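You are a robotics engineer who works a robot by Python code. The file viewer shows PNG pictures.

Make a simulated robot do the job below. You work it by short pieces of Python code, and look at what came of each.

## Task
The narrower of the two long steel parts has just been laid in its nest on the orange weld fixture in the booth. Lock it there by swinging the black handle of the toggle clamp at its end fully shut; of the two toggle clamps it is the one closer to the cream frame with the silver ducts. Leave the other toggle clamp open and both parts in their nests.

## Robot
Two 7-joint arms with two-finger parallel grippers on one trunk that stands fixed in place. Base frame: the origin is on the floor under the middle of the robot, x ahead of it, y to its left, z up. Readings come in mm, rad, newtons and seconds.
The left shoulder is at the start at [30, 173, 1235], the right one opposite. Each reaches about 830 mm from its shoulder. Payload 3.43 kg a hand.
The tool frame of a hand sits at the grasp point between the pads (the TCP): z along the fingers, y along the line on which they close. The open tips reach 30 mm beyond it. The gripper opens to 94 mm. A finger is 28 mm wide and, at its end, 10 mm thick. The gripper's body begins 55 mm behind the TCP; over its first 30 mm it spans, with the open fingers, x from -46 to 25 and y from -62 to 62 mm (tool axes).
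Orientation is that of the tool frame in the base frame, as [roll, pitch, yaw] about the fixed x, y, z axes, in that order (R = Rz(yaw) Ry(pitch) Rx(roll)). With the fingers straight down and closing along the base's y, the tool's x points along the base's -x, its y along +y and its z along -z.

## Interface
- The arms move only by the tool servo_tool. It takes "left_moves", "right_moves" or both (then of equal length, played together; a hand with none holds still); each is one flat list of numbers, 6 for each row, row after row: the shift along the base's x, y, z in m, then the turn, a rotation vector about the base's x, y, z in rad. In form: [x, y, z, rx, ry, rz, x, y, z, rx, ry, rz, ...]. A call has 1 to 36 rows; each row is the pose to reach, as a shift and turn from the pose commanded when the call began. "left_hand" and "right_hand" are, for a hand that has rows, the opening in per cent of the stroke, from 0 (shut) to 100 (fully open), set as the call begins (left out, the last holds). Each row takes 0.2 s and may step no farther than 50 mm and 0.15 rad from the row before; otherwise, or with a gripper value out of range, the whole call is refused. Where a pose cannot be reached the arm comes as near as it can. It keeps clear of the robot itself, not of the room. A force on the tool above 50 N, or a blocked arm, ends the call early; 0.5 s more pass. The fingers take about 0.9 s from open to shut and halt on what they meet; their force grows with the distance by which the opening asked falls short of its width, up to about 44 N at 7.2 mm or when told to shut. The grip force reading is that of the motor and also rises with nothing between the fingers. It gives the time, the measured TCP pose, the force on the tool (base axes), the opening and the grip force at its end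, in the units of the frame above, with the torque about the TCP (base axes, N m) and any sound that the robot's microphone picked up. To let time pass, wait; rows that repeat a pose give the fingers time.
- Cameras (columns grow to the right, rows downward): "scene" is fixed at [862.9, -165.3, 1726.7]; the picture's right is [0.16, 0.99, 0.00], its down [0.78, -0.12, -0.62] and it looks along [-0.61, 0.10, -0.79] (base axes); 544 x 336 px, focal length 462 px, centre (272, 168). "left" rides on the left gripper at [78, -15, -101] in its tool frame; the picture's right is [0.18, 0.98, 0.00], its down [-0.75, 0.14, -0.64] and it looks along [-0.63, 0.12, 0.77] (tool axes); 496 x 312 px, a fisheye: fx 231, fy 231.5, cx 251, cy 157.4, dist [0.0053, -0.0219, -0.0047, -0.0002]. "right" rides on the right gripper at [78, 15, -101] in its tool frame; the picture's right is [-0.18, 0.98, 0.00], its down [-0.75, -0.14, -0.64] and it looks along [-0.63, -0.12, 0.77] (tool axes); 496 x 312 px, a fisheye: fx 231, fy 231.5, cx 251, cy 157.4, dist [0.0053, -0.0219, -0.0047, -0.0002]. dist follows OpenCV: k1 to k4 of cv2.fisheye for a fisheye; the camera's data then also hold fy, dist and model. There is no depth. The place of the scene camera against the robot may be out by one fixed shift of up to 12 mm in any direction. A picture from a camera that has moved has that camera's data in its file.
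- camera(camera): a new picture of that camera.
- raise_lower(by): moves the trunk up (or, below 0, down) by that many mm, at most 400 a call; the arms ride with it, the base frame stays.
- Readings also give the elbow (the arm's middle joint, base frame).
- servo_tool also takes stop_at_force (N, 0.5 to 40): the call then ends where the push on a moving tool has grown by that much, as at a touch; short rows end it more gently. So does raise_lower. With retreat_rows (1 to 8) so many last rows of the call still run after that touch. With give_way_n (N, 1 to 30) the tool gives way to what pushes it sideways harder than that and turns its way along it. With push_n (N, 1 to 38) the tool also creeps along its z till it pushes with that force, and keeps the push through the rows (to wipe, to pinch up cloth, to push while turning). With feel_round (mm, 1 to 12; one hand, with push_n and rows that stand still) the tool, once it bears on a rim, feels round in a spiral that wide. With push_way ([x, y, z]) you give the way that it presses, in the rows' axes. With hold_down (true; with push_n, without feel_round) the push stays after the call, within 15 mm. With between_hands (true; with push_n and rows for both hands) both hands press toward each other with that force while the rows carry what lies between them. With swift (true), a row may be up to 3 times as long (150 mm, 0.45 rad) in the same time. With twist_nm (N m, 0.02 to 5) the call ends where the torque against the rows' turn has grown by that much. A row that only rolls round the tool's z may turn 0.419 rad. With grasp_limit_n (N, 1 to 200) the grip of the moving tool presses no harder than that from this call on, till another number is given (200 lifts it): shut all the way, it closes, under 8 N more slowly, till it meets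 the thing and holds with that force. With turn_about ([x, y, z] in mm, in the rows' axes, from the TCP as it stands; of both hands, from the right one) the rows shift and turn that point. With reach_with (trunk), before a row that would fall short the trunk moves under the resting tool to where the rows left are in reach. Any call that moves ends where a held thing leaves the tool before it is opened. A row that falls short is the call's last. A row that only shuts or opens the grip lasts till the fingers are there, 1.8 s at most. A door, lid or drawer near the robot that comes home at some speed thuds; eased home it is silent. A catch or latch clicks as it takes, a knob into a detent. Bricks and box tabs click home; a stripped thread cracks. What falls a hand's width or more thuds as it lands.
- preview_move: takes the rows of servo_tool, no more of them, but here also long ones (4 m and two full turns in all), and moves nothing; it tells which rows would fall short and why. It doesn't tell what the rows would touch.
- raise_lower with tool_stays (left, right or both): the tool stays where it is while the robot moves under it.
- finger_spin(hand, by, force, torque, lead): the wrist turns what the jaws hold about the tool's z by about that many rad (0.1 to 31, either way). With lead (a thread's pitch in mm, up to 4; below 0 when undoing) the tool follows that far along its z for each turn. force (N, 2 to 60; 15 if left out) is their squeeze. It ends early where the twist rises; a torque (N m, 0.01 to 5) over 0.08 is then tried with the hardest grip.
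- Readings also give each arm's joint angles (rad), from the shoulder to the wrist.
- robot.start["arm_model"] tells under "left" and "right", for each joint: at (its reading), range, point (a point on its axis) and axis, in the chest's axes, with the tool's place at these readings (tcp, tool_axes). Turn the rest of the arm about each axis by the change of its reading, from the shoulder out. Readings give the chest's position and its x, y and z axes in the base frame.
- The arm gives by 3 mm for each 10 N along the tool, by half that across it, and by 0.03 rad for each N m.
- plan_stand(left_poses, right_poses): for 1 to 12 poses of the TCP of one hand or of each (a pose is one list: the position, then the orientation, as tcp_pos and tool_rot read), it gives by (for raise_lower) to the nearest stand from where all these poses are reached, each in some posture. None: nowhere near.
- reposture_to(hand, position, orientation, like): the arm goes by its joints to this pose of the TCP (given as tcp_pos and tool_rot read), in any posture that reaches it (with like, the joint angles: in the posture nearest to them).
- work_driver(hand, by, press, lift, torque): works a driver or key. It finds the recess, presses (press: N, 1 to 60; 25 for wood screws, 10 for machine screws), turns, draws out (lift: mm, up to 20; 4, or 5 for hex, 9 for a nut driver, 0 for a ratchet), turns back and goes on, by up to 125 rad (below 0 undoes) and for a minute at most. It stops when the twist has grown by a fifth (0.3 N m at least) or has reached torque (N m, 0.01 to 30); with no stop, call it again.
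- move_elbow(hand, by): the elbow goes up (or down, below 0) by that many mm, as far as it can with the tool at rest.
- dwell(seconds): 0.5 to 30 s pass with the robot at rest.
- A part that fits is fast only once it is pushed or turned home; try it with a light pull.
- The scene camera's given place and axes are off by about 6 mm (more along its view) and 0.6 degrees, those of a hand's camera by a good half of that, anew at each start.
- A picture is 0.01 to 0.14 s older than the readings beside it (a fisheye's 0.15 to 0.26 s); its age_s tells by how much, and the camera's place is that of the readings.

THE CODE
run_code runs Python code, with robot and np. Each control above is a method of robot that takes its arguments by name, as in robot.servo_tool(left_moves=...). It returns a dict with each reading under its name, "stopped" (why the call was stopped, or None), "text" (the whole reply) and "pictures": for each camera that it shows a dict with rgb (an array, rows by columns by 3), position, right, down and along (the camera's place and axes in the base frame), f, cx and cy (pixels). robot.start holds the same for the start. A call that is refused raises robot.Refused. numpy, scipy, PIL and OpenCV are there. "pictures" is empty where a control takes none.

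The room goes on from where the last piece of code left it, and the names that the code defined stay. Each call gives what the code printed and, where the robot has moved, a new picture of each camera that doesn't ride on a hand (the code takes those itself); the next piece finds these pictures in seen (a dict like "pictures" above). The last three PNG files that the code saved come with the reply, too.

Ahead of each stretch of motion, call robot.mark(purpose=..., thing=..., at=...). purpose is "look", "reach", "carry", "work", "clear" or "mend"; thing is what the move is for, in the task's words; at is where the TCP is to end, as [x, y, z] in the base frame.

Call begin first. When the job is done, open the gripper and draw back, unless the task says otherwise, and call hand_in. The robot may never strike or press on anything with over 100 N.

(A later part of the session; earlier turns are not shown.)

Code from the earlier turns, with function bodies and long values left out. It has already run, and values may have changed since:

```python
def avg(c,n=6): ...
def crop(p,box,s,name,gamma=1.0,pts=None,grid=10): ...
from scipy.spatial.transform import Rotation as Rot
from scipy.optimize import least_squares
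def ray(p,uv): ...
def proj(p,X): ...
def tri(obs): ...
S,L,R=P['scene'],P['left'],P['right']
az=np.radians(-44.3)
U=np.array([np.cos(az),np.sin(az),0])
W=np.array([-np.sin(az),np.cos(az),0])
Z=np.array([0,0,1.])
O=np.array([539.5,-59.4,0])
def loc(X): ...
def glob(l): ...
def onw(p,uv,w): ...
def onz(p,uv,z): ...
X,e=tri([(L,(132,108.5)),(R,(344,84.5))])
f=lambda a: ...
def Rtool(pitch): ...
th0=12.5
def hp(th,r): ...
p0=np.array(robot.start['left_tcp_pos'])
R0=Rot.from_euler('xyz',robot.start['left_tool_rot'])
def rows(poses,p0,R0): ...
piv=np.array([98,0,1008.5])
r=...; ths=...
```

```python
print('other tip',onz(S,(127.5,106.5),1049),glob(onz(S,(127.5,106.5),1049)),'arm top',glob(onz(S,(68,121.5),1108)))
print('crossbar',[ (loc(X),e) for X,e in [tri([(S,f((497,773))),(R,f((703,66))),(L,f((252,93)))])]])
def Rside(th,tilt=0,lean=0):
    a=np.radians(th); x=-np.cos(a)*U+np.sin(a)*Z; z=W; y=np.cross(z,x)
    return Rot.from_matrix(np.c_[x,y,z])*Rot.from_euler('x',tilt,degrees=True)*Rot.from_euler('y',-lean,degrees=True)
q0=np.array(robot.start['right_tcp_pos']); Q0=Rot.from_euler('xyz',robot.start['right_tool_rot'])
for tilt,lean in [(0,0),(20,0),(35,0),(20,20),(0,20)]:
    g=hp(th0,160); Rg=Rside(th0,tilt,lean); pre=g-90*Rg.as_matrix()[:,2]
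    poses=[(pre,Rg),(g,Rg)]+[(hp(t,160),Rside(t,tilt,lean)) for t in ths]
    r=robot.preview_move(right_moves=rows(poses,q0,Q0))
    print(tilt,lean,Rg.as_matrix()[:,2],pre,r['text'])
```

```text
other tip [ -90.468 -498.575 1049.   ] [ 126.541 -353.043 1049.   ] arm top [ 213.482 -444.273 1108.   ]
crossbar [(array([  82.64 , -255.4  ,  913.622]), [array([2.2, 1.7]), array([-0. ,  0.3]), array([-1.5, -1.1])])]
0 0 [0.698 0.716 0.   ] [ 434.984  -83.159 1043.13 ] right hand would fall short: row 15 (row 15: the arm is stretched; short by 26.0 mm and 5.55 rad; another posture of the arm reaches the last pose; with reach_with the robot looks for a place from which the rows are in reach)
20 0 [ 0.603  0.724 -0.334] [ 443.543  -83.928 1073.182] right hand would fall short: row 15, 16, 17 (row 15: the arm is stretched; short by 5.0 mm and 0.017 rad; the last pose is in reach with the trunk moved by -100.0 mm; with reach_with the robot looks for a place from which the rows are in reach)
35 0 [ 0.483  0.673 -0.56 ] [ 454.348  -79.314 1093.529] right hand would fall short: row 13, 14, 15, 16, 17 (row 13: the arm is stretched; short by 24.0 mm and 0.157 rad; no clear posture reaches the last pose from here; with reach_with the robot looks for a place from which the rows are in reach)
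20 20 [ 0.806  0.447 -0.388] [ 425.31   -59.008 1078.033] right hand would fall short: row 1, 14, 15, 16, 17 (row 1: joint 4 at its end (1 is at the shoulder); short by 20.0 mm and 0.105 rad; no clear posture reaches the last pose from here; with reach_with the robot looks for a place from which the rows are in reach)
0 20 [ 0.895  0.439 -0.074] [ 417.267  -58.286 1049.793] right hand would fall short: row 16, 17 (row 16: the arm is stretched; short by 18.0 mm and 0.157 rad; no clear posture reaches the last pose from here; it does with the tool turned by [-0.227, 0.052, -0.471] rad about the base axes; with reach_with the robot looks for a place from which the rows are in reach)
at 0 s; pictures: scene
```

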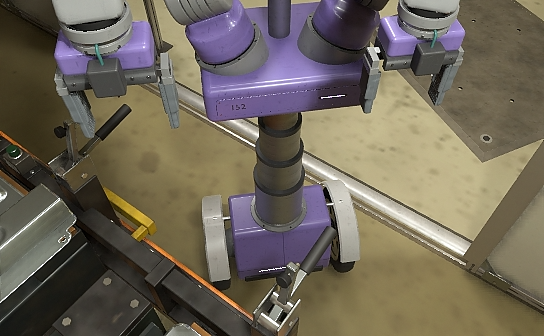

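```python
AM=robot.start['arm_model']; CH=np.array(robot.start['chest position'])
def fk(side,q):
    m=AM[side]; Rm=np.eye(3); t=np.zeros(3); pts=[]
    for i in range(7):
        p=np.array(m['point'][i]); a=np.array(m['axis'][i]); a=a/np.linalg.norm(a)
        pts.append(Rm@p+t+CH)
        Ri=Rot.from_rotvec(a*(q[i]-m['at'][i])).as_matrix()
        t=Rm@(p-Ri@p)+t; Rm=Rm@Ri
    return Rm@np.array(m['tcp'])+t+CH,Rot.from_matrix(Rm@np.array(m['tool_axes']).T),pts
def ik(side,q,p,Rr):
    q=np.array(q,float); lim=np.array(AM[side]['range'])
    for it in range(20):
        a,b,_=fk(side,q); e=np.r_[(p-a)/1000,(Rr*b.inv()).as_rotvec()*.3]
        if np.linalg.norm(e)<1e-4: break
        J=np.zeros((6,7))
        for i in range(7):
            d=np.zeros(7); d[i]=1e-4; a2,b2,_=fk(side,q+d); J[:,i]=np.r_[(a2-a)/1000,(b2*b.inv()).as_rotvec()*.3]/1e-4
        q=np.clip(q+J.T@np.linalg.solve(J@J.T+1e-4*np.eye(6),e),lim[:,0],lim[:,1])
    return q,np.linalg.norm(e)
def lerp(pa,Ra,pb,Rb,s): return pa+(pb-pa)*s, Rot.from_rotvec((Rb*Ra.inv()).as_rotvec()*s)*Ra
for tilt in [15,30,40]:
    q=robot.start['right_joint angles']
    g=hp(th0,160); Rg=Rside(th0,tilt); pre=g-100*Rg.as_matrix()[:,2]
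    path=[lerp(q0,Q0,pre,Rg,s) for s in np.linspace(0,1,13)[1:]]+[lerp(pre,Rg,g,Rg,s) for s in [.33,.66,1]]+[(hp(t,160),Rside(t,tilt)) for t in np.arange(20,125,5)]
    print('tilt',tilt)
    for i,(p,Rr) in enumerate(path):
        q,e=ik('right',q,p,Rr); pts=fk('right',q)[2]
        if i%3==2: print(i,q,round(e,4),'elbow',pts[3].round(),'wrist',pts[5].round())
```

```text
tilt 15
2 [ 0.258  0.2    0.211  1.685 -0.07   1.148  0.151] 0.0 elbow [ 127. -296. 1519.] wrist [ 421. -288. 1461.]
5 [ 0.414  0.211  0.243  1.997  0.39   0.745 -0.082] 0.0001 elbow [ 127. -309. 1512.] wrist [ 385. -295. 1361.]
8 [ 0.738  0.414  0.5    2.251  1.223  0.477 -0.854] 0.0 elbow [ 159. -358. 1468.] wrist [ 344. -281. 1245.]
11 [ 0.906  0.871  0.592  2.353  2.024  0.647 -1.812] 0.0 elbow [ 210. -421. 1341.] wrist [ 304. -242. 1120.]
14 [ 0.637  1.068  0.568  2.123  2.266  0.633 -1.938] 0.0 elbow [ 281. -369. 1300.] wrist [ 368. -168. 1095.]
17 [ 0.815  1.067  0.814  2.084  2.077  0.379 -1.496] 0.0 elbow [ 251. -403. 1293.] wrist [ 391. -191. 1134.]
20 [ 1.07   1.408  1.272  1.996  1.729 -0.133 -1.118] 0.0001 elbow [ 214. -435. 1183.] wrist [ 417. -217. 1159.]
23 [ 1.096  1.594  1.493  1.864  2.005 -0.406 -1.235] 0.0 elbow [ 209. -423. 1132.] wrist [ 447. -246. 1174.]
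26 [ 1.064  1.667  1.607  1.698  2.193 -0.559 -1.213] 0.0 elbow [ 217. -410. 1116.] wrist [ 478. -276. 1177.]
29 [ 1.013  1.711  1.684  1.504  2.347 -0.684 -1.16 ] 0.0 elbow [ 230. -396. 1109.] wrist [ 509. -307. 1168.]
32 [ 0.949  1.743  1.737  1.285  2.479 -0.798 -1.093] 0.0 elbow [ 245. -380. 1106.] wrist [ 538. -334. 1149.]
35 [ 0.869  1.767  1.776  1.038  2.594 -0.912 -1.015] 0.0 elbow [ 262. -360. 1107.] wrist [ 562. -358. 1120.]
tilt 30
2 [ 0.216  0.223  0.212  1.636 -0.142  1.209  0.223] 0.0 elbow [ 135. -292. 1517.] wrist [ 431. -276. 1471.]
5 [0.314 0.225 0.227 1.907 0.167 0.83  0.179] 0.0 elbow [ 133. -301. 1514.] wrist [ 404. -275. 1388.]
8 [ 0.526  0.334  0.396  2.151  0.711  0.459 -0.207] 0.0 elbow [ 156. -327. 1491.] wrist [ 372. -262. 1294.]
11 [ 1.239  1.204  1.288  2.315  1.159 -0.383 -0.955] 0.0001 elbow [ 162. -469. 1239.] wrist [ 337. -231. 1192.]
14 [ 0.996  1.476  1.211  2.1    0.925 -0.51  -0.871] 0.0 elbow [ 233. -416. 1165.] wrist [ 390. -161. 1143.]
17 [ 0.961  1.282  1.196  1.991  1.717 -0.295 -1.225] 0.0 elbow [ 237. -423. 1227.] wrist [ 423. -194. 1177.]
20 [ 1.011  1.444  1.405  1.845  2.081 -0.55  -1.437] 0.0 elbow [ 230. -423. 1180.] wrist [ 457. -227. 1194.]
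23 [ 0.994  1.539  1.528  1.66   2.294 -0.741 -1.463] 0.0 elbow [ 236. -411. 1157.] wrist [ 492. -261. 1198.]
26 [ 0.944  1.601  1.608  1.44   2.465 -0.903 -1.44 ] 0.0 elbow [ 248. -396. 1144.] wrist [ 527. -295. 1190.]
29 [ 0.87   1.648  1.662  1.183  2.61  -1.057 -1.392] 0.0 elbow [ 265. -375. 1137.] wrist [ 559. -327. 1168.]
32 [ 0.764  1.685  1.705  0.87   2.736 -1.221 -1.328] 0.0 elbow [ 287. -346. 1137.] wrist [ 586. -353. 1136.]
35 [ 0.496  1.69   1.757  0.228  2.854 -1.534 -1.284] 0.001 elbow [ 329. -277. 1163.] wrist [ 605. -372. 1096.]
tilt 40
2 [ 0.187  0.243  0.212  1.603 -0.188  1.251  0.266] 0.0 elbow [ 141. -290. 1516.] wrist [ 437. -267. 1477.]
5 [0.249 0.249 0.221 1.84  0.041 0.905 0.323] 0.0 elbow [ 142. -296. 1513.] wrist [ 419. -260. 1404.]
8 [0.365 0.324 0.308 2.06  0.382 0.528 0.189] 0.0001 elbow [ 160. -310. 1498.] wrist [ 394. -244. 1323.]
11 [ 0.8    0.639  0.812  2.23   0.878  0.05  -0.275] 0.0 elbow [ 197. -383. 1418.] wrist [ 365. -216. 1235.]
14 [ 0.642  0.991  0.794  2.047  0.827 -0.173 -0.32 ] 0.0 elbow [ 273. -367. 1329.] wrist [ 409. -151. 1172.]
17 [ 0.371  0.769  0.396  1.899  0.981  0.403 -0.054] 0.0 elbow [ 266. -317. 1404.] wrist [ 448. -189. 1203.]
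20 [0.323 0.771 0.273 1.72  0.899 0.744 0.267] 0.0 elbow [ 270. -310. 1405.] wrist [ 486. -226. 1215.]
23 [0.34  0.847 0.236 1.498 0.879 1.032 0.528] 0.0 elbow [ 283. -313. 1383.] wrist [ 524. -264. 1213.]
26 [0.371 0.977 0.229 1.232 0.904 1.285 0.782] 0.0 elbow [ 301. -315. 1344.] wrist [ 561. -300. 1197.]
29 [0.397 1.164 0.242 0.897 0.963 1.505 1.07 ] 0.0 elbow [ 319. -311. 1286.] wrist [ 594. -332. 1169.]
32 [0.366 1.547 0.288 0.174 1.064 1.758 1.556] 0.0032 elbow [ 336. -264. 1173.] wrist [ 617. -357. 1129.]
35 [0.4   1.658 0.299 0.035 1.201 1.853 1.873] 0.3448 elbow [ 328. -259. 1137.] wrist [ 601. -374. 1093.]
at 0 s; pictures: none, as the robot has not moved
```

```python
for off in [-12.5,-25,-35]:
    q=robot.start['left_joint angles']
    g=hp(th0,160); Rg=Rtool(th0+off); pre=hp(th0,245)
    path=[lerp(p0,R0,pre,Rg,s) for s in np.linspace(0,1,13)[1:]]+[lerp(pre,Rg,g,Rg,s) for s in [.33,.66,1]]+[(hp(t,160),Rtool(t+off)) for t in np.arange(20,110,5)]
    print('off',off)
    for i,(p,Rr) in enumerate(path):
        q,e=ik('left',q,p,Rr); pts=fk('left',q)[2]
        if i%3==2: print(i,q,round(e,4),'elbow',pts[3].round(),'wrist',pts[5].round(),'cam',loc(p+Rr.apply([78,-15,-101])).round())
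```

```text
off -12.5
2 [-0.378  0.149 -0.041  2.086 -0.427  0.659  0.428] 0.0 elbow [ 108.  254. 1539.] wrist [ 350.  122. 1422.] cam [-273.  -46. 1299.]
5 [-0.798  0.238 -0.65   2.423 -0.693 -0.192  0.496] 0.0 elbow [ 118.  224. 1543.] wrist [ 302.  147. 1319.] cam [-284.  -44. 1194.]
8 [-0.617  0.696 -0.709  2.537 -0.649 -1.197  0.231] 0.0 elbow [ 229.  147. 1489.] wrist [ 281.  169. 1195.] cam [-274.  -33. 1086.]
11 [-0.333  1.173 -0.566  2.321 -0.72  -1.874 -0.039] 0.0001 elbow [ 329.  130. 1354.] wrist [ 292.  182. 1062.] cam [-242.  -15.  984.]
14 [-0.383  1.235 -0.454  2.076 -0.57  -1.666  0.04 ] 0.0 elbow [ 328.  103. 1341.] wrist [ 351.  124. 1043.] cam [-159.  -15.  965.]
17 [-0.583  0.954 -0.546  2.154 -0.612 -1.157  0.199] 0.0 elbow [ 275.   99. 1434.] wrist [ 371.  106. 1150.] cam [-160.  -15. 1044.]
20 [-0.693  0.794 -0.55   2.03  -0.821 -0.633  0.464] 0.0001 elbow [ 236.  107. 1477.] wrist [ 405.   72. 1232.] cam [-142.  -15. 1110.]
23 [-0.71   0.777 -0.473  1.748 -1.91  -0.302  1.594] 0.0 elbow [ 230.  105. 1481.] wrist [ 453.   25. 1298.] cam [-108.  -15. 1169.]
26 [-0.91   1.063 -0.862  1.306 -2.308 -0.799  2.27 ] 0.0 elbow [ 232.   19. 1436.] wrist [ 512.  -33. 1345.] cam [ -59.  -15. 1217.]
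29 [-0.591  1.453 -0.944  0.229 -2.448 -1.486  2.76 ] 0.001 elbow [ 314.   34. 1304.] wrist [ 577.  -96. 1368.] cam [  -0.  -15. 1250.]
32 [ 2.251 -0.546 -2.566  1.68  -2.862 -1.611  2.596] 0.7677 elbow [ 137.  111. 1534.] wrist [ 146. -187. 1507.] cam [  66.  -15. 1267.]
off -25
2 [-0.38   0.125 -0.049  2.129 -0.453  0.585  0.46 ] 0.0 elbow [ 101.  257. 1540.] wrist [ 341.  126. 1417.] cam [-275.  -48. 1293.]
5 [-1.131  0.384 -1.073  2.488 -0.791 -0.491  0.666] 0.0 elbow [ 117.  171. 1547.] wrist [ 288.  153. 1302.] cam [-284.  -47. 1181.]
8 [-0.697  0.937 -0.841  2.544 -0.573 -1.596  0.34 ] 0.0 elbow [ 258.   87. 1449.] wrist [ 271.  173. 1162.] cam [-266.  -34. 1067.]
11 [-0.146  1.248 -0.407  2.211 -0.831 -2.007 -0.191] 0.0032 elbow [ 345.  168. 1312.] wrist [ 295.  179. 1017.] cam [-223.  -15.  964.]
14 [-0.192  1.315 -0.288  1.963 -0.683 -1.813 -0.11 ] 0.0 elbow [ 347.  143. 1298.] wrist [355. 121. 999.] cam [-140.  -15.  945.]
17 [-0.356  1.011 -0.341  2.131 -0.613 -1.381  0.001] 0.0 elbow [ 307.  138. 1399.] wrist [ 364.  112. 1106.] cam [-148.  -15. 1020.]
20 [-0.504  0.816 -0.375  2.089 -0.633 -0.888  0.158] 0.0 elbow [ 262.  135. 1458.] wrist [ 391.   86. 1192.] cam [-137.  -15. 1083.]
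23 [-0.514  0.731 -0.255  1.883 -0.902 -0.337  0.47 ] 0.0 elbow [ 245.  145. 1476.] wrist [ 432.   45. 1265.] cam [-109.  -15. 1141.]
26 [ 0.01   0.916  0.662  1.527 -1.157  0.538  0.387] 0.0 elbow [ 304.  216. 1404.] wrist [ 486.   -7. 1320.] cam [ -68.  -15. 1190.]
29 [-0.181  1.162  0.721  0.957 -0.976  1.051  0.08 ] 0.0 elbow [ 328.  136. 1359.] wrist [ 548.  -67. 1354.] cam [ -15.  -15. 1227.]
32 [-0.443  1.485  0.678  0.035 -0.98   1.664 -0.353] 0.3872 elbow [ 313.   25. 1289.] wrist [ 588.  -65. 1370.] cam [  45.  -15. 1249.]
off -35
2 [-0.382  0.107 -0.056  2.164 -0.481  0.526  0.494] 0.0001 elbow [  96.  260. 1540.] wrist [ 334.  129. 1413.] cam [-277.  -49. 1288.]
5 [-0.84   0.3   -0.761  2.535 -0.523 -0.557  0.343] 0.0 elbow [ 129.  209. 1542.] wrist [ 278.  157. 1287.] cam [-283.  -49. 1170.]
8 [-0.466  0.919 -0.614  2.528 -0.577 -1.71   0.159] 0.0 elbow [ 284.  135. 1432.] wrist [ 267.  174. 1136.] cam [-258.  -35. 1053.]
11 [ 0.074  1.294 -0.205  2.1   -1.026 -2.007 -0.355] 0.0007 elbow [ 349.  222. 1275.] wrist [303. 172. 983.] cam [-205.  -15.  951.]
14 [ 0.015  1.387 -0.092  1.843 -0.878 -1.835 -0.259] 0.0 elbow [ 354.  190. 1254.] wrist [362. 114. 965.] cam [-122.  -15.  932.]
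17 [-0.102  1.078 -0.101  2.075 -0.718 -1.478 -0.189] 0.0 elbow [ 330.  190. 1358.] wrist [ 364.  112. 1071.] cam [-134.  -15. 1002.]
20 [-0.237  0.858 -0.11   2.098 -0.608 -1.046 -0.079] 0.0 elbow [ 291.  182. 1428.] wrist [ 384.   92. 1157.] cam [-128.  -15. 1062.]
23 [-0.349  0.746 -0.094  1.956 -0.607 -0.537  0.068] 0.0 elbow [ 262.  171. 1462.] wrist [ 419.   58. 1234.] cam [-107.  -15. 1119.]
26 [-0.25   0.785  0.181  1.663 -0.797  0.058  0.233] 0.0 elbow [ 274.  179. 1449.] wrist [ 468.   11. 1295.] cam [ -71.  -15. 1168.]
29 [-0.225  0.997  0.427  1.206 -0.737  0.654  0.063] 0.0 elbow [ 308.  151. 1400.] wrist [ 526.  -46. 1336.] cam [ -24.  -15. 1206.]
32 [-0.475  1.499  0.46   0.109 -0.666  1.383 -0.269] 0.0169 elbow [ 311.   19. 1282.] wrist [ 578. -100. 1351.] cam [  32.  -15. 1231.]
at 0 s; pictures: none, as the robot has not moved
```

```python
def ease(n):
    t=np.arange(1,n+1)/n; v=np.minimum(1,np.minimum((np.arange(n)+.7)/2.5,(n-np.arange(n)-.3)/2.5)); return np.cumsum(v)/v.sum()
A=glob([-135,3,1078]); RA=Rtool(6)
C=glob([-195,10,1140])
poses=[]
for s in ease(17):
    p=(1-s)**2*p0+2*s*(1-s)*C+s*s*A
    poses.append((p,lerp(p0,R0,A,RA,s)[1]))
mv=rows(poses,p0,R0)
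pv=robot.preview_move(left_moves=mv); print(pv['text'])
if not pv.get('left hand would fall short'):
    robot.mark(purpose='reach',thing='black handle of the toggle clamp at the narrower part',at=[float(v) for v in hp(th0,160)+3*W])
    r=robot.servo_tool(left_moves=mv,left_hand=60); print(r['text'])
    cmd=(A,RA)
    L1=avg('left'); S1=avg('scene'); R1=avg('right')
    crop(L1,(0,0,496,312),3,'a.png',0.8,pts=[proj(L1,hp(th0,186)),proj(L1,glob([37,0,1108]))],grid=50)
```

```text
every row is in reach
clock: 3.9
left_tcp_pos: [445.2, 36.2, 1078.2]
left_tool_rot: [3.133, 1.468, 2.358]
left_force: [0.1, -0.3, 0.7]
left_torque: [0.0, 0.04, 0.04]
left_width: 56.1
left_grasp_force: 0.0
left_joint angles: [-0.358, 1.028, -0.564, 2.361, -0.747, -1.665, -0.014]
left_elbow: [311.3, 140.9, 1397.0]
right_tcp_pos: [447.4, -267.8, 1334.2]
right_tool_rot: [3.14, 0.0, -3.14]
right_force: [0.5, -0.1, 0.1]
right_torque: [0.0, -0.04, -0.02]
right_width: 93.9
right_grasp_force: 0.1
right_joint angles: [0.127, 0.267, 0.216, 1.37, -0.405, 1.543, 0.101]
right_elbow: [150.3, -281.3, 1516.4]
left joints allow a turn about the tool's z of: [3.491, -5.934]
trunk travel left (down, up): [-352.0, 58.0]
chest position: [0.4, 0.5, 1234.1]
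chest axes: [[1.0, 0.0, 0.0001], [0.0, 1.0, 0.0001], [-0.0001, -0.0001, 1.0]]
at 4 s; pictures: scene, a.png
```

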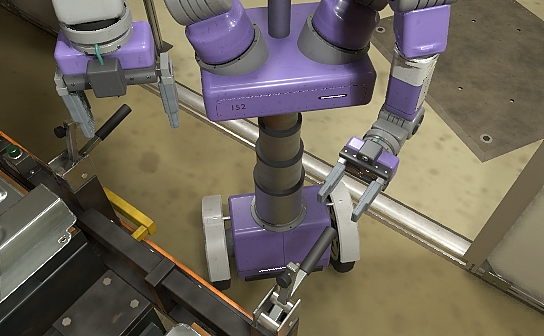

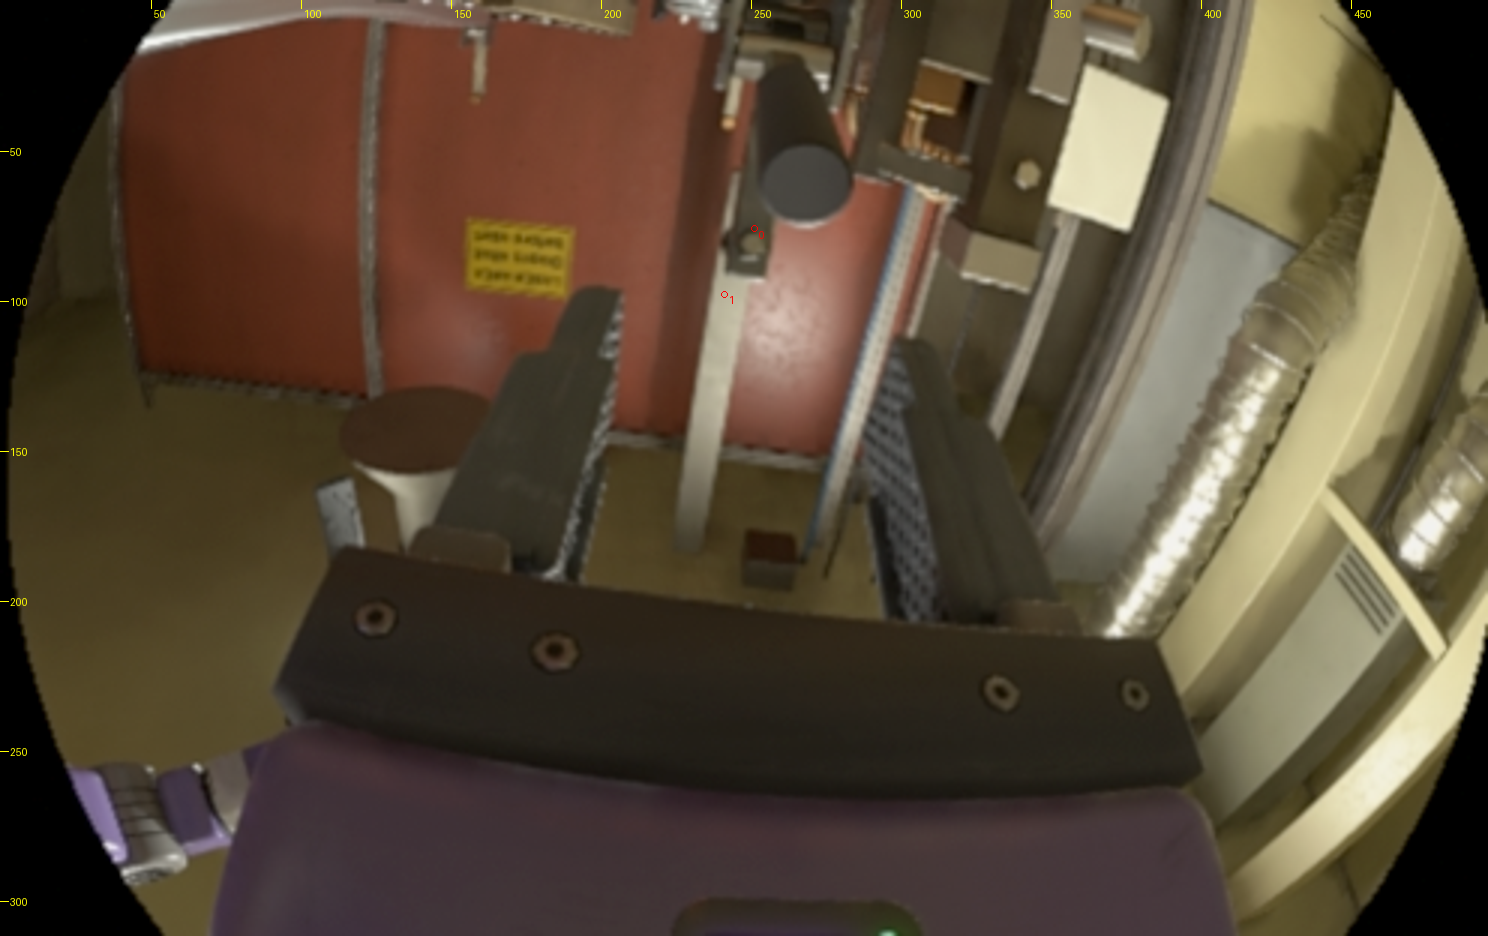

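```python
tp=np.array(r['left_tcp_pos']); TR=Rot.from_euler('xyz',r['left_tool_rot']); hw=r['left_width']/2
print(loc(tp),loc(L1['position']),TR.inv().apply(L1['position']-tp))
fp=[tp+TR.apply([x,y,30]) for y in (-hw,hw) for x in (-14,0,14)]
crop(L1,(170,0,330,140),7,'a.png',0.7,pts=[proj(L1,X) for X in fp])
crop(S1,(300,150,400,250),10,'b.png',0.8,pts=[proj(S1,X) for X in fp])
crop(R1,(360,0,496,110),8,'c.png',0.8,pts=[proj(R1,X) for X in fp])
X,e=tri([(L1,(268.2,60.8)),(L,(185.5,79))]); print(loc(X),e)
```

```text
[-134.258    2.56  1078.2  ] [-244.089   -9.747 1010.4  ] [  78.699  -12.571 -102.272]
[ -84.585    9.552 1035.649] [array([-0.1, -0. ]), array([0., 0.])]
at 4 s; pictures: a.png, b.png, c.png
```

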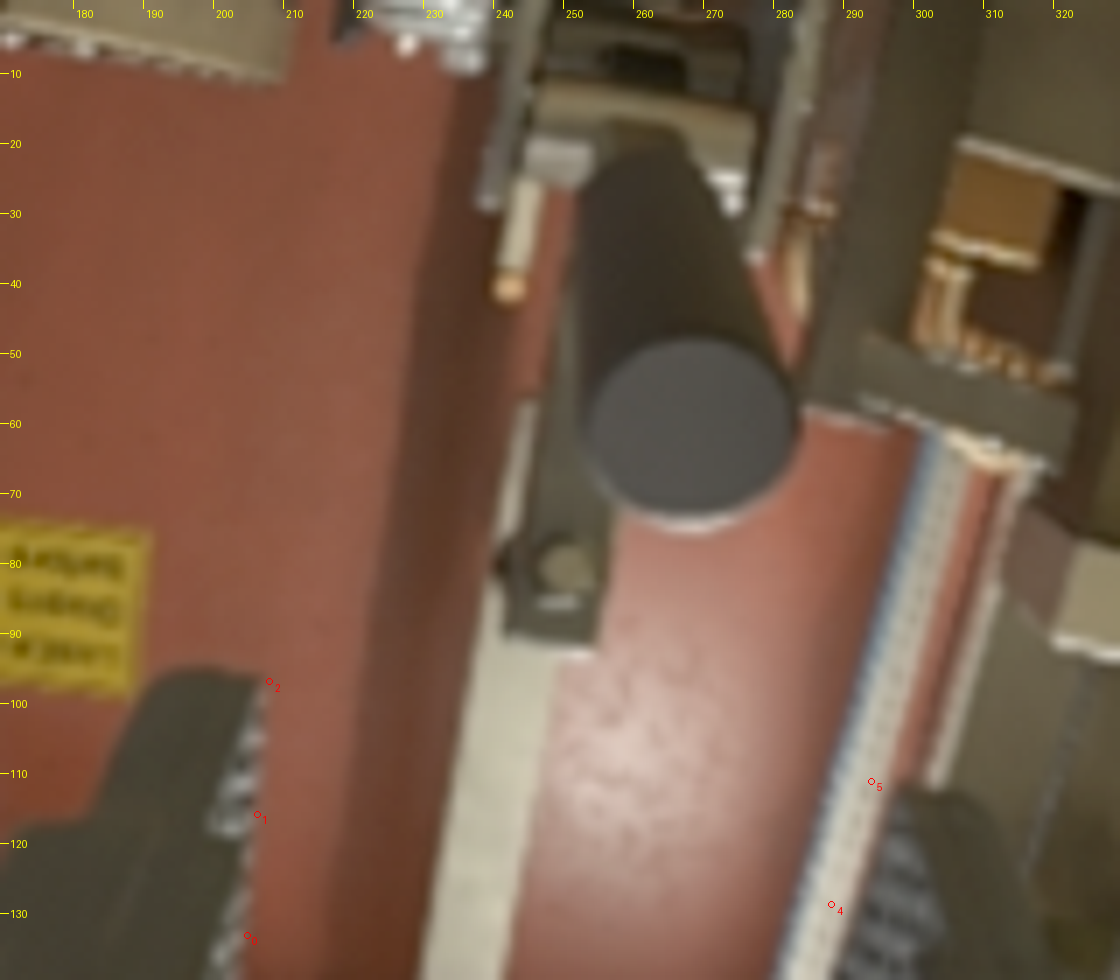

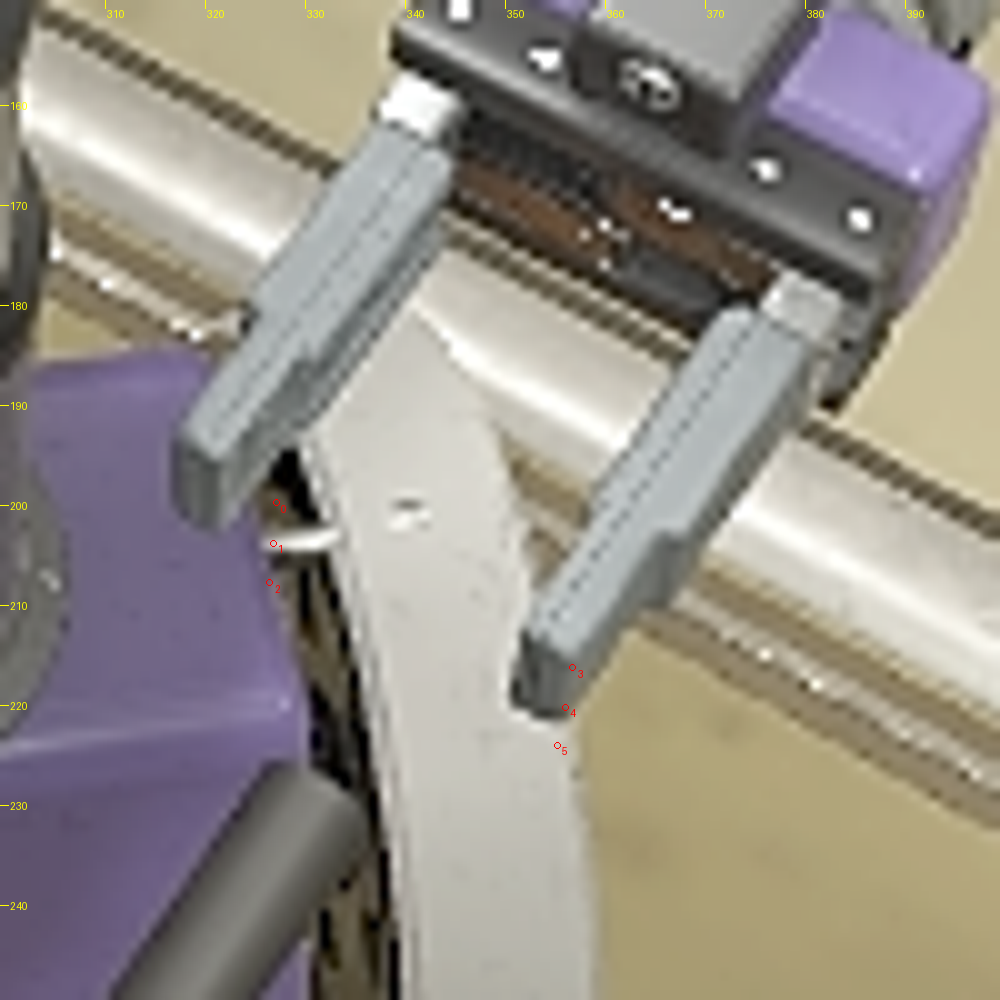

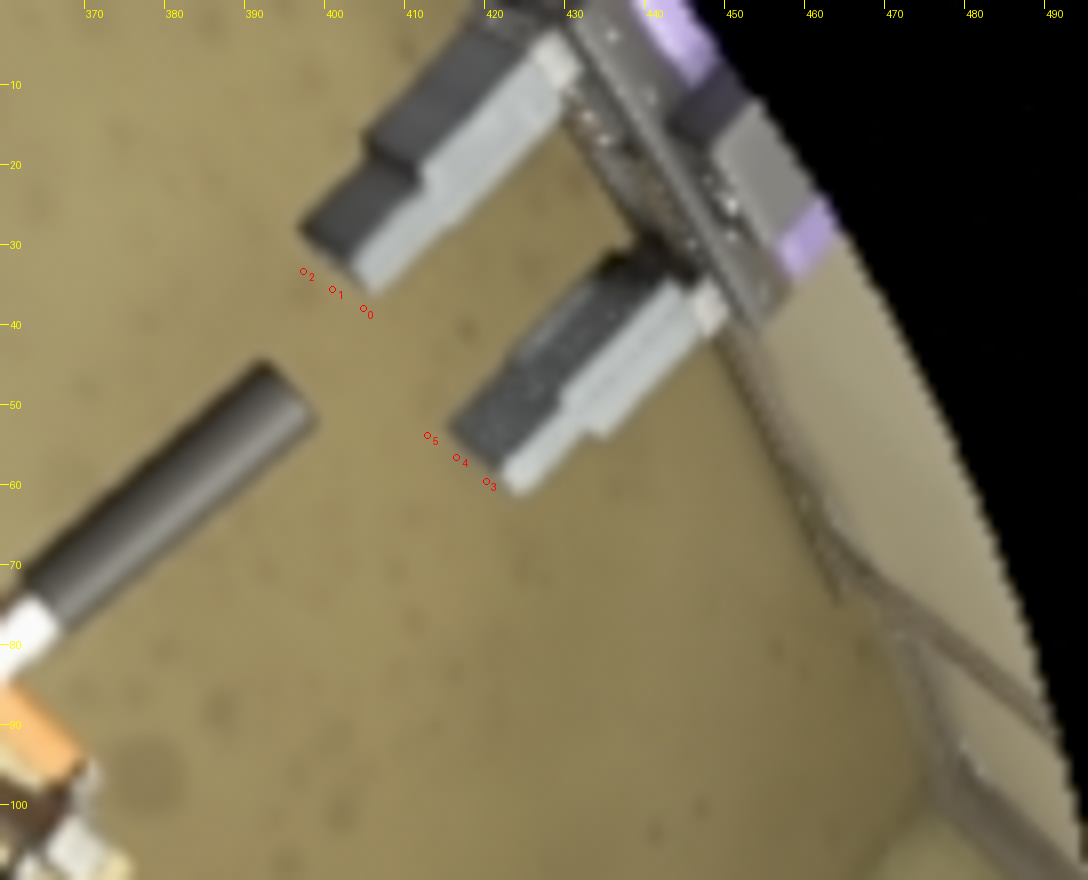

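```python
def adj(p,x):
    M=np.c_[p['right'],p['down'],p['along']]; M2=M@Rot.from_rotvec(x[3:6]).as_matrix()
    q=dict(p); q['position']=p['position']+M@x[:3]; q['right'],q['down'],q['along']=M2.T; return q
cams={'S':(S,0),'R':(R,1),'L':(L,2),'L1':(L1,2)}
known=[('S',fp[0],(321.8,195.8)),('S',fp[2],(321.3,203)),('S',fp[3],(351.7,211.8)),('S',fp[5],(350.6,219.7)),
 ('R',fp[0],(406.3,36.6)),('R',fp[3],(422,58.5)),('R',fp[5],(415.3,52.7)),('L1',fp[2],(207.3,96.3)),('L1',fp[5],(296.8,112))]
feat={'tip':{'S':(331,228.5),'R':(395.7,48.3),'L':(185.5,79),'L1':(268.3,61)},
'gripbase':{'S':(303.5,271),'R':(365.3,75),'L1':(262.3,30.5)},
'armtop':{'S':(292.3,266),'R':(369,106),'L1':(248,91)},
'bolt':{'S':(297.5,264),'R':(370,96.5),'L1':(250.2,80.7)},
'pl-rt':{'S':(276.5,282.5),'R':(344,84.5),'L':(132,108.5),'L1':(239.2,29.3)},
'pl+rt':{'S':(299.5,299),'L1':(277.3,36.8),'R':(353.3,101.5)},
'pl-ft':{'S':(253.3,312.7),'L':(116.5,125.5)},
'b1':{'S':f((321.5,844)),'R':f((583,180)),'L':f((149,183))},
'b2':{'S':f((403,911)),'R':f((668,227)),'L':f((191,233))},
'b3':{'S':f((199,965)),'R':f((531,275)),'L':f((118,248))},
'b4':{'R':f((609,318)),'L':f((159,297))},
'pin':{'R':f((727,382)),'L':f((236,377))},
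'hole':{'R':f((850,452)),'L':f((304,468))},
'hole2':{'R':f((606,530)),'L':f((174,473))},
}
names=list(feat)
X0=np.concatenate([np.zeros(18)]+[tri([(cams[c][0],uv) for c,uv in feat[n].items()])[0] for n in names])
sig=np.r_[[6,6,9],[.008]*3,[2.5]*3,[.005]*3,[2.5]*3,[.005]*3]
def res(x):
    cc={k:adj(p,x[6*i:6*i+6]) for k,(p,i) in cams.items()}
    o=[x[:18]/sig]
    for c,X,uv in known: o.append((proj(cc[c],X)-uv)/(1.5 if c=='L1' else .7))
    for j,n in enumerate(names):
        for c,uv in feat[n].items(): o.append((proj(cc[c],x[18+3*j:21+3*j])-uv)/.5)
    return np.concatenate(o)
sol=least_squares(res,X0,x_scale=np.r_[sig,np.ones(len(X0)-18)]); x=sol.x
print(sol.cost,x[:18].reshape(3,6)); print(np.abs(sol.fun).max())
CC={k:adj(p,x[6*i:6*i+6]) for k,(p,i) in cams.items()}; CX=x[:18].reshape(3,6)
F={n:x[18+3*j:21+3*j] for j,n in enumerate(names)}
for n in names: print(n,F[n],loc(F[n]))
for a,b in [('b1','b3'),('b2','b4'),('b1','b2'),('b3','b4'),('tip','gripbase'),('tip','armtop'),('pl-rt','pl-ft')]:
    d=F[b]-F[a]; print(a,b,np.degrees(np.arctan2(d[1],d[0])),np.degrees(np.arcsin(d[2]/np.linalg.norm(d))),np.linalg.norm(d))
for z in [990,995,1000,1005,1010]:
    print(z,'hub2',onz(CC['S'],(269.5,323.5),z),'hub1',onz(CC['S'],(281,302.2),z),'R hub1',onz(CC['R'],(341,91),z),'L hubs',onz(CC['L'],(135,112),z),onz(CC['L'],(128,119),z))
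def onu(p,uv,u):
    o,d=ray(p,uv); t=(u-(o-O)@U)/(d@U); return loc(o+t*d)
for u in [60,95]: print(u,[onu(CC['L1'],uv,u) for uv in [(249,11.5),(249,19),(249,26)]])
```

```text
47.23858053742624 [[ -1.931   3.357 -10.754  -0.004   0.011   0.   ]
 [  0.319  -0.358   3.223  -0.003  -0.001  -0.001]
 [ -0.237  -0.161   2.436   0.003  -0.003   0.003]]
5.767287360387854
tip [ 484.533    6.565 1036.231] [ -85.41     8.821 1036.231]
gripbase [ 545.632  -54.98  1018.921] [   1.302    7.446 1018.921]
armtop [ 571.814  -81.803 1098.179] [  38.773    6.535 1098.179]
bolt [ 561.694  -71.943 1080.872] [  24.644    6.524 1080.872]
pl-rt [ 560.66  -103.546 1023.512] [  45.976  -16.816 1023.512]
pl+rt [ 598.021  -74.97  1025.087] [  52.758   29.729 1025.087]
pl-ft [ 605.169 -147.711 1022.928] [ 108.677  -17.339 1022.928]
b1 [ 479.328 -397.088  953.488] [ 192.782 -283.706  953.488]
b2 [ 528.935 -347.752  952.714] [ 193.828 -213.75   952.714]
b3 [ 541.833 -461.588  952.003] [ 282.564 -286.214  952.003]
b4 [ 593.352 -411.908  950.269] [ 284.738 -214.676  950.269]
pin [ 675.931 -333.814  943.941] [ 289.298 -101.111  943.941]
hole [ 734.028 -241.044  986.754] [266.085   5.861 986.754]
hole2 [ 828.329 -493.927  937.933] [ 510.193 -109.266  937.933]
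b1 b3 -45.89994255603456 -0.9470767481218508 89.8293277870564
b2 b4 -44.88342265778264 -1.54030053132564 90.94761349374937
b1 b2 44.84288194921085 -0.6337574410375425 69.9680280618654
b3 b4 43.95888048237439 -1.3877248172738839 71.59197339039943
tip gripbase -45.2083172560461 -11.288357556073096 88.43333186032915
tip armtop -45.3543462275511 26.507873426461167 138.79573017779623
pl-rt pl-ft -44.77785649060456 -0.5340482769474115 62.705579968627994
990 hub2 [ 98.554   6.441 990.   ] hub1 [ 58.404   1.69  990.   ] R hub1 [ 63.135   8.511 990.   ] L hubs [ 73.839  -5.686 990.   ] [101.739  -6.008 990.   ]
995 hub2 [100.005   7.433 995.   ] hub1 [ 60.125   2.714 995.   ] R hub1 [ 62.596   5.531 995.   ] L hubs [ 69.819  -6.032 995.   ] [ 97.369  -6.351 995.   ]
1000 hub2 [ 101.455    8.425 1000.   ] hub1 [  61.846    3.738 1000.   ] R hub1 [  62.058    2.551 1000.   ] L hubs [  65.8     -6.379 1000.   ] [  92.999   -6.694 1000.   ]
1005 hub2 [ 102.906    9.417 1005.   ] hub1 [  63.566    4.762 1005.   ] R hub1 [  61.519   -0.429 1005.   ] L hubs [  61.78    -6.726 1005.   ] [  88.629   -7.036 1005.   ]
1010 hub2 [ 104.356   10.409 1010.   ] hub1 [  65.287    5.786 1010.   ] R hub1 [  60.98    -3.409 1010.   ] L hubs [  57.761   -7.072 1010.   ] [  84.259   -7.379 1010.   ]
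60 [array([ 60.   ,  -9.54 , 999.155]), array([  60.   ,   -7.803, 1008.905]), array([  60.   ,   -6.189, 1017.974])]
95 [array([ 95.   ,  -9.519, 997.707]), array([  95.   ,   -7.58 , 1008.587]), array([  95.   ,   -5.779, 1018.708])]
at 4 s; pictures: none, as the robot has not moved
```

```python
del feat['pl+rt']['R']
sol=least_squares(res,x,x_scale=np.r_[sig,np.ones(len(X0)-18)]); x=sol.x
CC={k:adj(p,x[6*i:6*i+6]) for k,(p,i) in cams.items()}; CX=x[:18].reshape(3,6)
F={n:x[18+3*j:21+3*j] for j,n in enumerate(names)}
print(sol.cost)
for n in names[:7]: print(n,F[n],loc(F[n]))
PV=glob([98,6.2,999]); d=PV-F['tip']; az=np.arctan2(d[1],d[0]); print('az',np.degrees(az),PV)
U=np.array([np.cos(az),np.sin(az),0]); W=np.array([-np.sin(az),np.cos(az),0]); O=np.r_[PV[:2],0]
piv=loc(PV); t=loc(F['tip'])-piv; th0=np.degrees(np.arctan2(t[2],-t[0])); print(th0,np.linalg.norm(t))
OFF=-20; RG=164
g=hp(th0,RG); Rg=Rtool(th0+OFF)
C=hp(th0,215)
poses=[((1-s)**2*cmd[0]+2*s*(1-s)*C+s*s*g,lerp(cmd[0],cmd[1],g,Rg,s)[1]) for s in ease(7)]
mv=rows(poses,*cmd)
pv=robot.preview_move(left_moves=rows(poses+[(hp(t,RG),Rtool(t+OFF)) for t in np.arange(15,101,5)],*cmd)); print(pv['text'])
pv=robot.preview_move(left_moves=mv)
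if not pv.get('left hand would fall short') and abs(np.degrees(az)+45.2)<1 and 10<th0<13:
    robot.mark(purpose='reach',thing='black handle of the toggle clamp at the narrower part',at=[float(v) for v in g])
    r=robot.servo_tool(left_moves=mv); cmd=(g,Rg)
    print(r['stopped'],r['left_tcp_pos'],g,r['left_force'])
    L2=avg('left',3); crop(L2,(0,0,496,312),3,'a.png',0.8,pts=[proj(adj(L2,CX[2]),F['tip'])],grid=50)
    if not r['stopped'] and np.linalg.norm(r['left_force'])<4:
        r=robot.servo_tool(left_moves=[0]*6,left_hand=0); print(r['text'])
        L3=avg('left',3); crop(L3,(0,0,496,312),3,'b.png',0.8,grid=50)
        R3=avg('right',3); crop(R3,(300,0,460,140),7,'c.png',0.8)
```

```text
12.686251576170825
tip [ 484.452    6.72  1036.032] [ -85.577    8.875 1036.032]
gripbase [ 545.604  -54.733 1018.621] [   1.11     7.603 1018.621]
armtop [ 571.773  -81.459 1097.988] [  38.504    6.753 1097.988]
bolt [ 561.66   -71.639 1080.675] [  24.408    6.717 1080.675]
pl-rt [ 560.582 -103.266 1023.164] [  45.725  -16.67  1023.164]
pl+rt [ 594.879  -71.43  1024.148] [  48.036   30.068 1024.148]
pl-ft [ 604.81  -146.998 1022.886] [ 107.921  -17.08  1022.886]
az -45.13478045323426 [ 613.968 -123.407  999.   ]
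11.403633727662399 187.29380856393098
left hand would fall short: row 24, 25 (row 24: the arm is stretched; short by 4.0 mm and 0.017 rad; no clear posture reaches the last pose from here; it does with the tool turned by [0.0, -0.524, 0.07] rad about the base axes; with reach_with the robot looks for a place from which the rows are in reach)
None [501.5, -7.8, 1030.4] [ 500.56    -9.464 1031.426] [0.5, 0.0, 0.0]
clock: 6.9
left_tcp_pos: [501.5, -8.8, 1030.3]
left_tool_rot: [-0.003, 1.422, -0.792]
left_force: [1.6, 1.3, 0.6]
left_mean force: [0.85, 0.67, 0.1]
left_torque: [-0.03, 0.01, 0.03]
left_width: 25.3
left_grasp_force: 43.7
left_joint angles: [-0.244, 1.333, -0.389, 1.951, -0.658, -1.798, -0.021]
left_elbow: [345.7, 127.6, 1301.4]
right_tcp_pos: [447.7, -267.5, 1334.1]
right_tool_rot: [3.14, 0.0, -3.14]
right_force: [-0.6, 0.5, 0.0]
right_mean force: [-0.19, 0.01, 0.16]
right_torque: [-0.01, 0.0, 0.01]
right_width: 93.9
right_grasp_force: 0.1
right_joint angles: [0.127, 0.267, 0.216, 1.375, -0.405, 1.538, 0.103]
right_elbow: [147.7, -285.4, 1517.8]
left joints allow a turn about the tool's z of: [3.491, -4.189]
trunk travel left (down, up): [-352.0, 58.0]
chest position: [-0.4, -0.0, 1236.5]
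chest axes: [[1.0, 0.0, -0.0002], [0.0, 1.0, -0.0002], [0.0002, 0.0002, 1.0]]
at 7 s; pictures: scene, a.png, b.png, c.png
```

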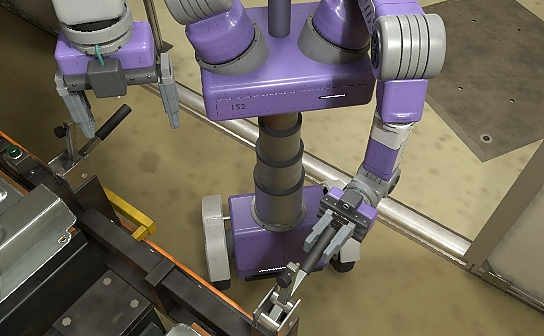

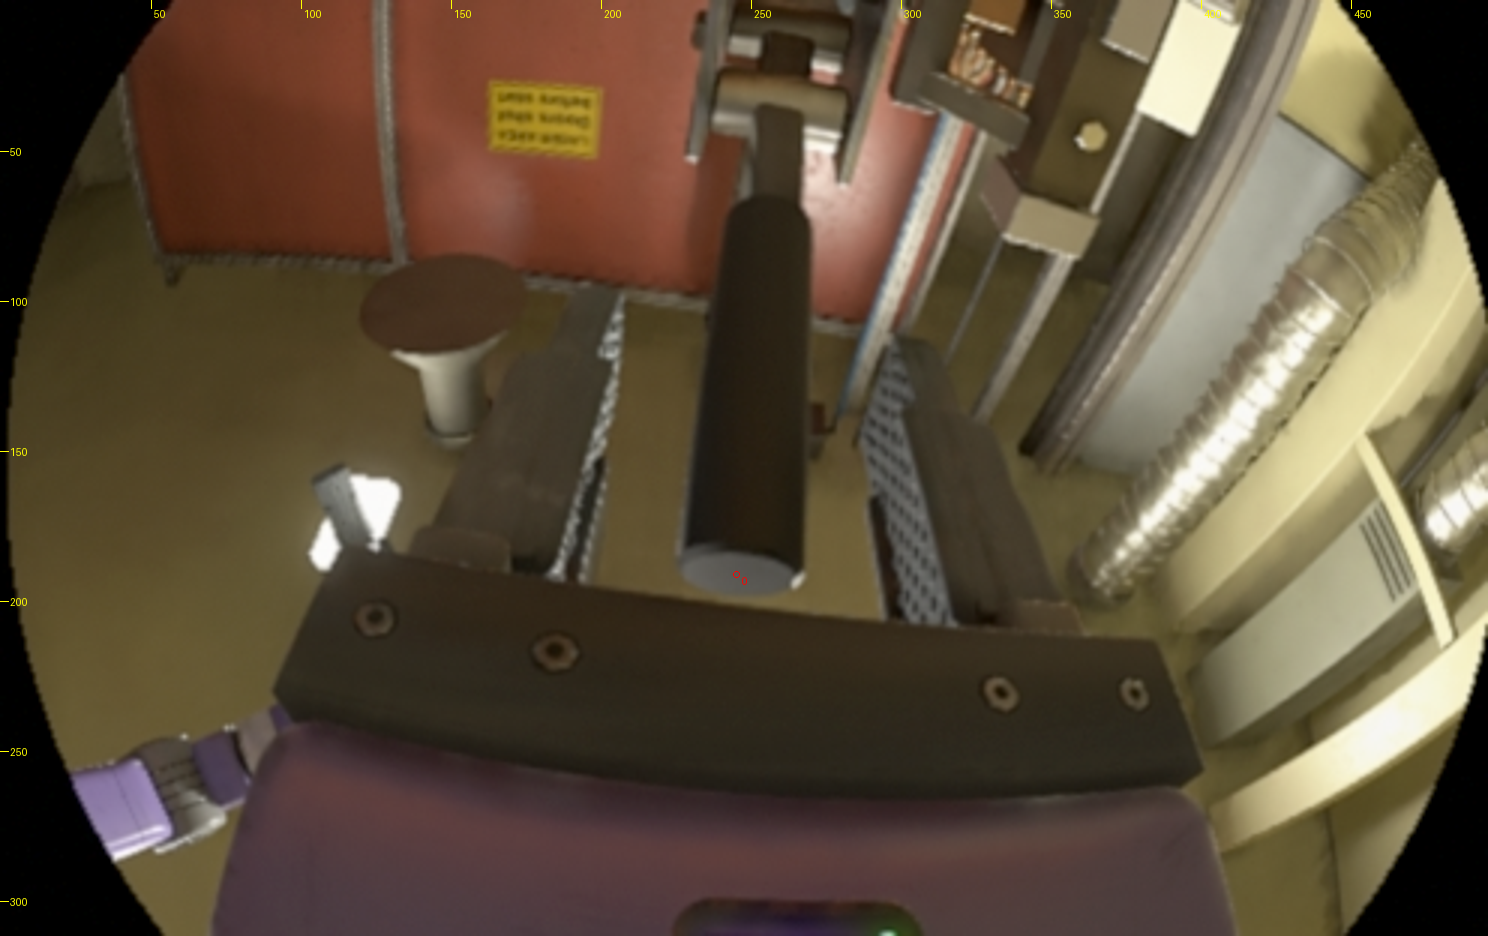

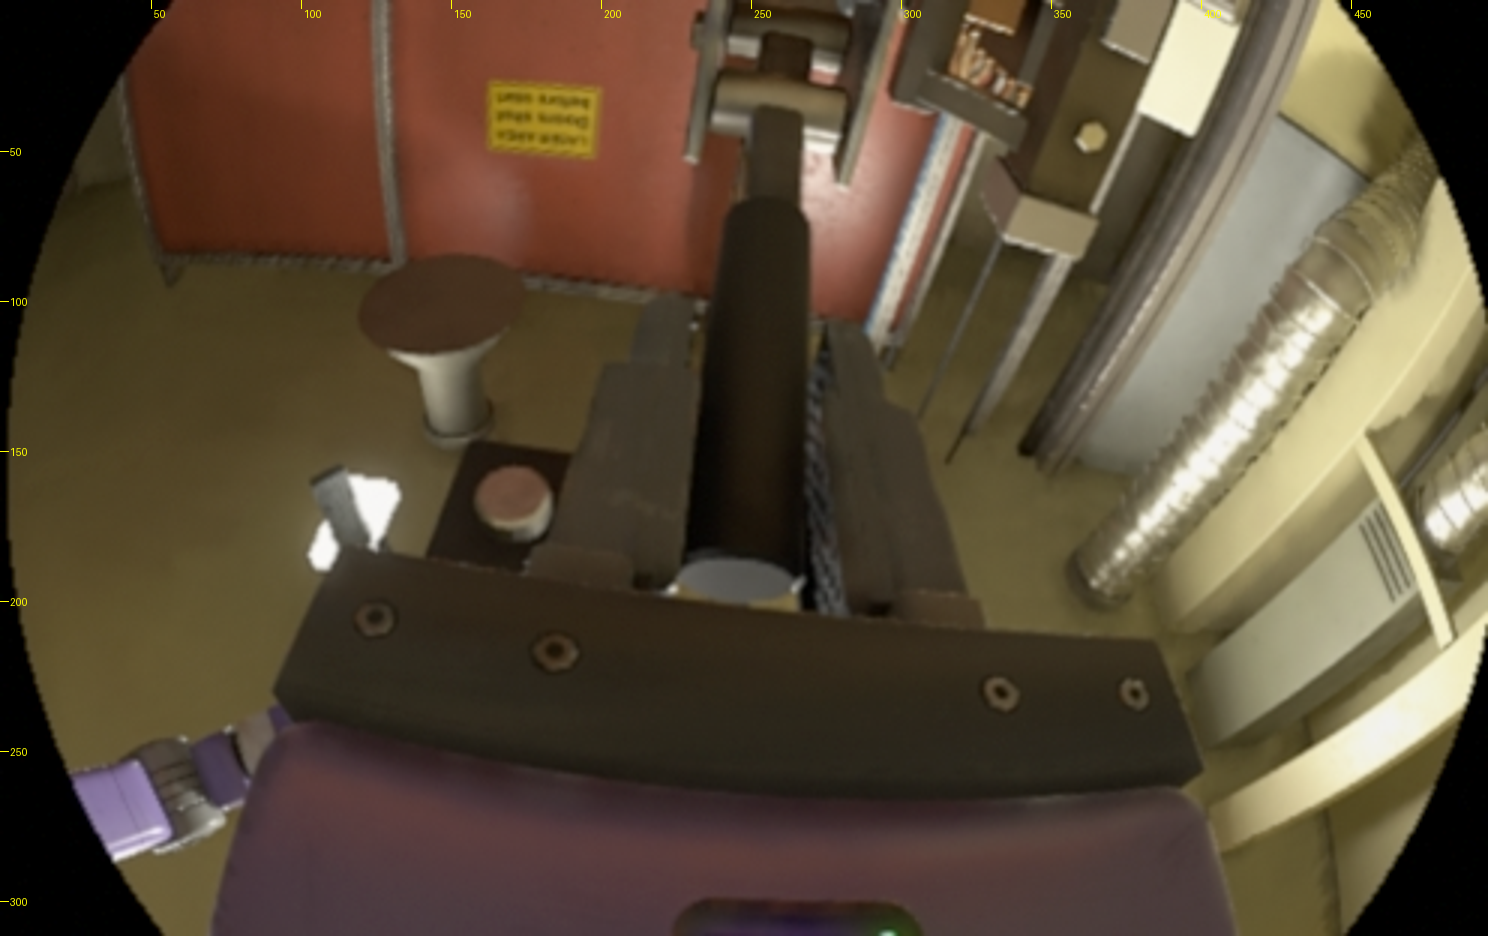

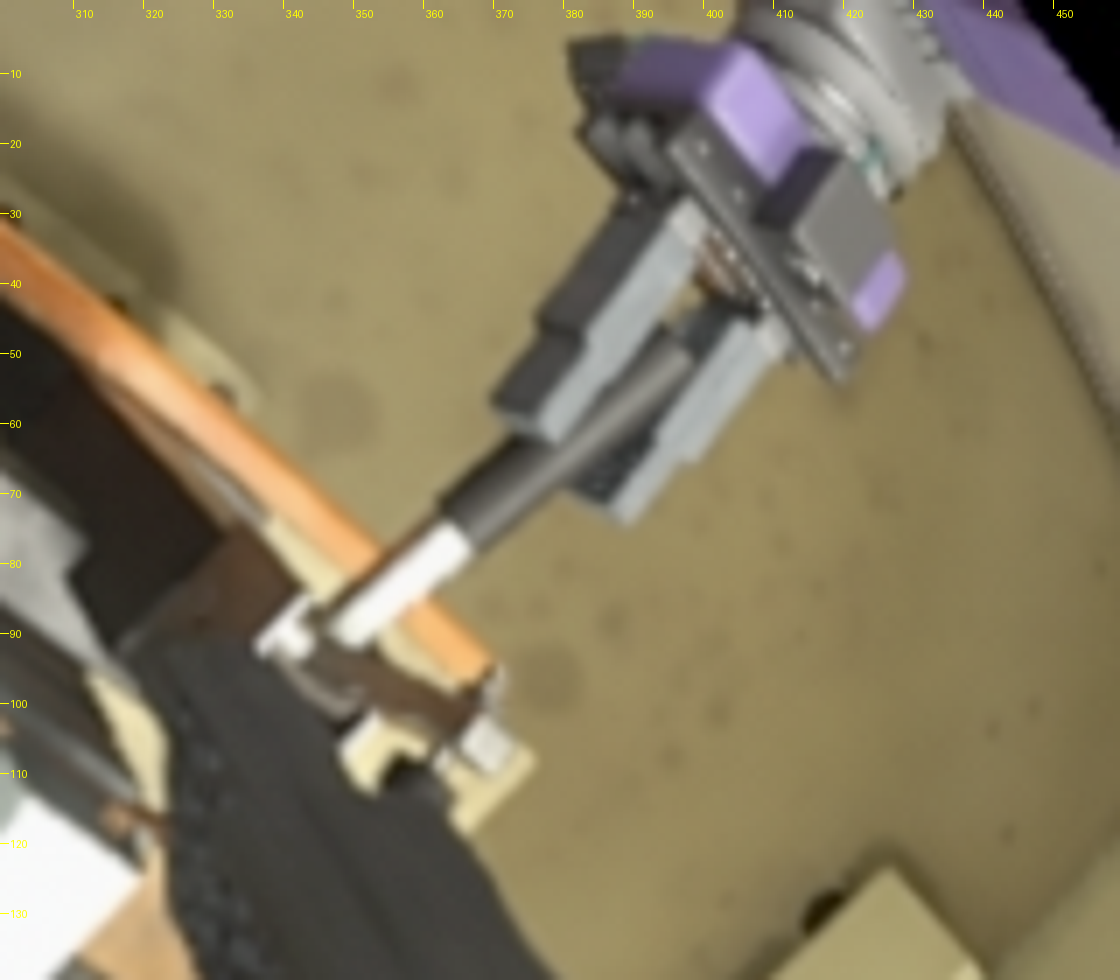

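```python
def rep(r):
    p=loc(r['left_tcp_pos'])-piv; th=np.arctan2(p[2],-p[0]); Fv=np.array(r['left_force'])
    rad=-np.cos(th)*U+np.sin(th)*Z; tan=np.sin(th)*U+np.cos(th)*Z
    z=Rot.from_euler('xyz',r['left_tool_rot']).as_matrix()[:,2]
    print('stopped',r['stopped'],'th %.1f r %.1f w %.1f pitch %.1f'%(np.degrees(th),np.hypot(p[0],p[2]),p[1],np.degrees(np.arctan2(-z[2],z@U))),'F rad/tan/w',np.round([Fv@rad,Fv@tan,Fv@W],1),'Tw %.2f'%(np.array(r['left_torque'])@W),'width',r['left_width'])
    print([l for l in r['text'].split('\n') if not l.startswith(('right','chest','trunk'))])
robot.mark(purpose='work',thing='black handle of the toggle clamp at the narrower part',at=[float(v) for v in hp(90,RG)])
poses=[(hp(t,RG),Rtool(t+OFF)) for t in th0+(52-th0)*ease(10)]
r=robot.servo_tool(left_moves=rows(poses,*cmd)); cmd=poses[-1]; rep(r)
L4=avg('left',3); crop(L4,(0,0,496,312),3,'a.png',0.8,grid=50)
R4=avg('right',3); crop(R4,(290,20,450,160),7,'b.png',0.8)
S4=avg('scene',3); crop(S4,(210,196,370,336),7,'c.png',0.8)
```

```text
stopped None th 50.6 r 156.0 w 1.6 pitch 33.4 F rad/tan/w [-20.5  -6.3   3.2] Tw 0.31 width 23.3
['clock: 9.2', 'left_tcp_pos: [545.3, -52.1, 1119.6]', 'left_tool_rot: [-3.14, 0.987, 2.357]', 'left_force: [8.0, -3.5, -19.9]', 'left_torque: [0.22, 0.22, 0.01]', 'left_width: 23.3', 'left_grasp_force: 43.7', 'left_joint angles: [-0.628, 0.805, -0.49, 1.957, -0.895, -0.579, 0.504]', 'left_elbow: [247.6, 113.7, 1472.6]', "left joints allow a turn about the tool's z of: [4.712, -5.934]"]
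at 9 s; pictures: scene, a.png, b.png, c.png
```

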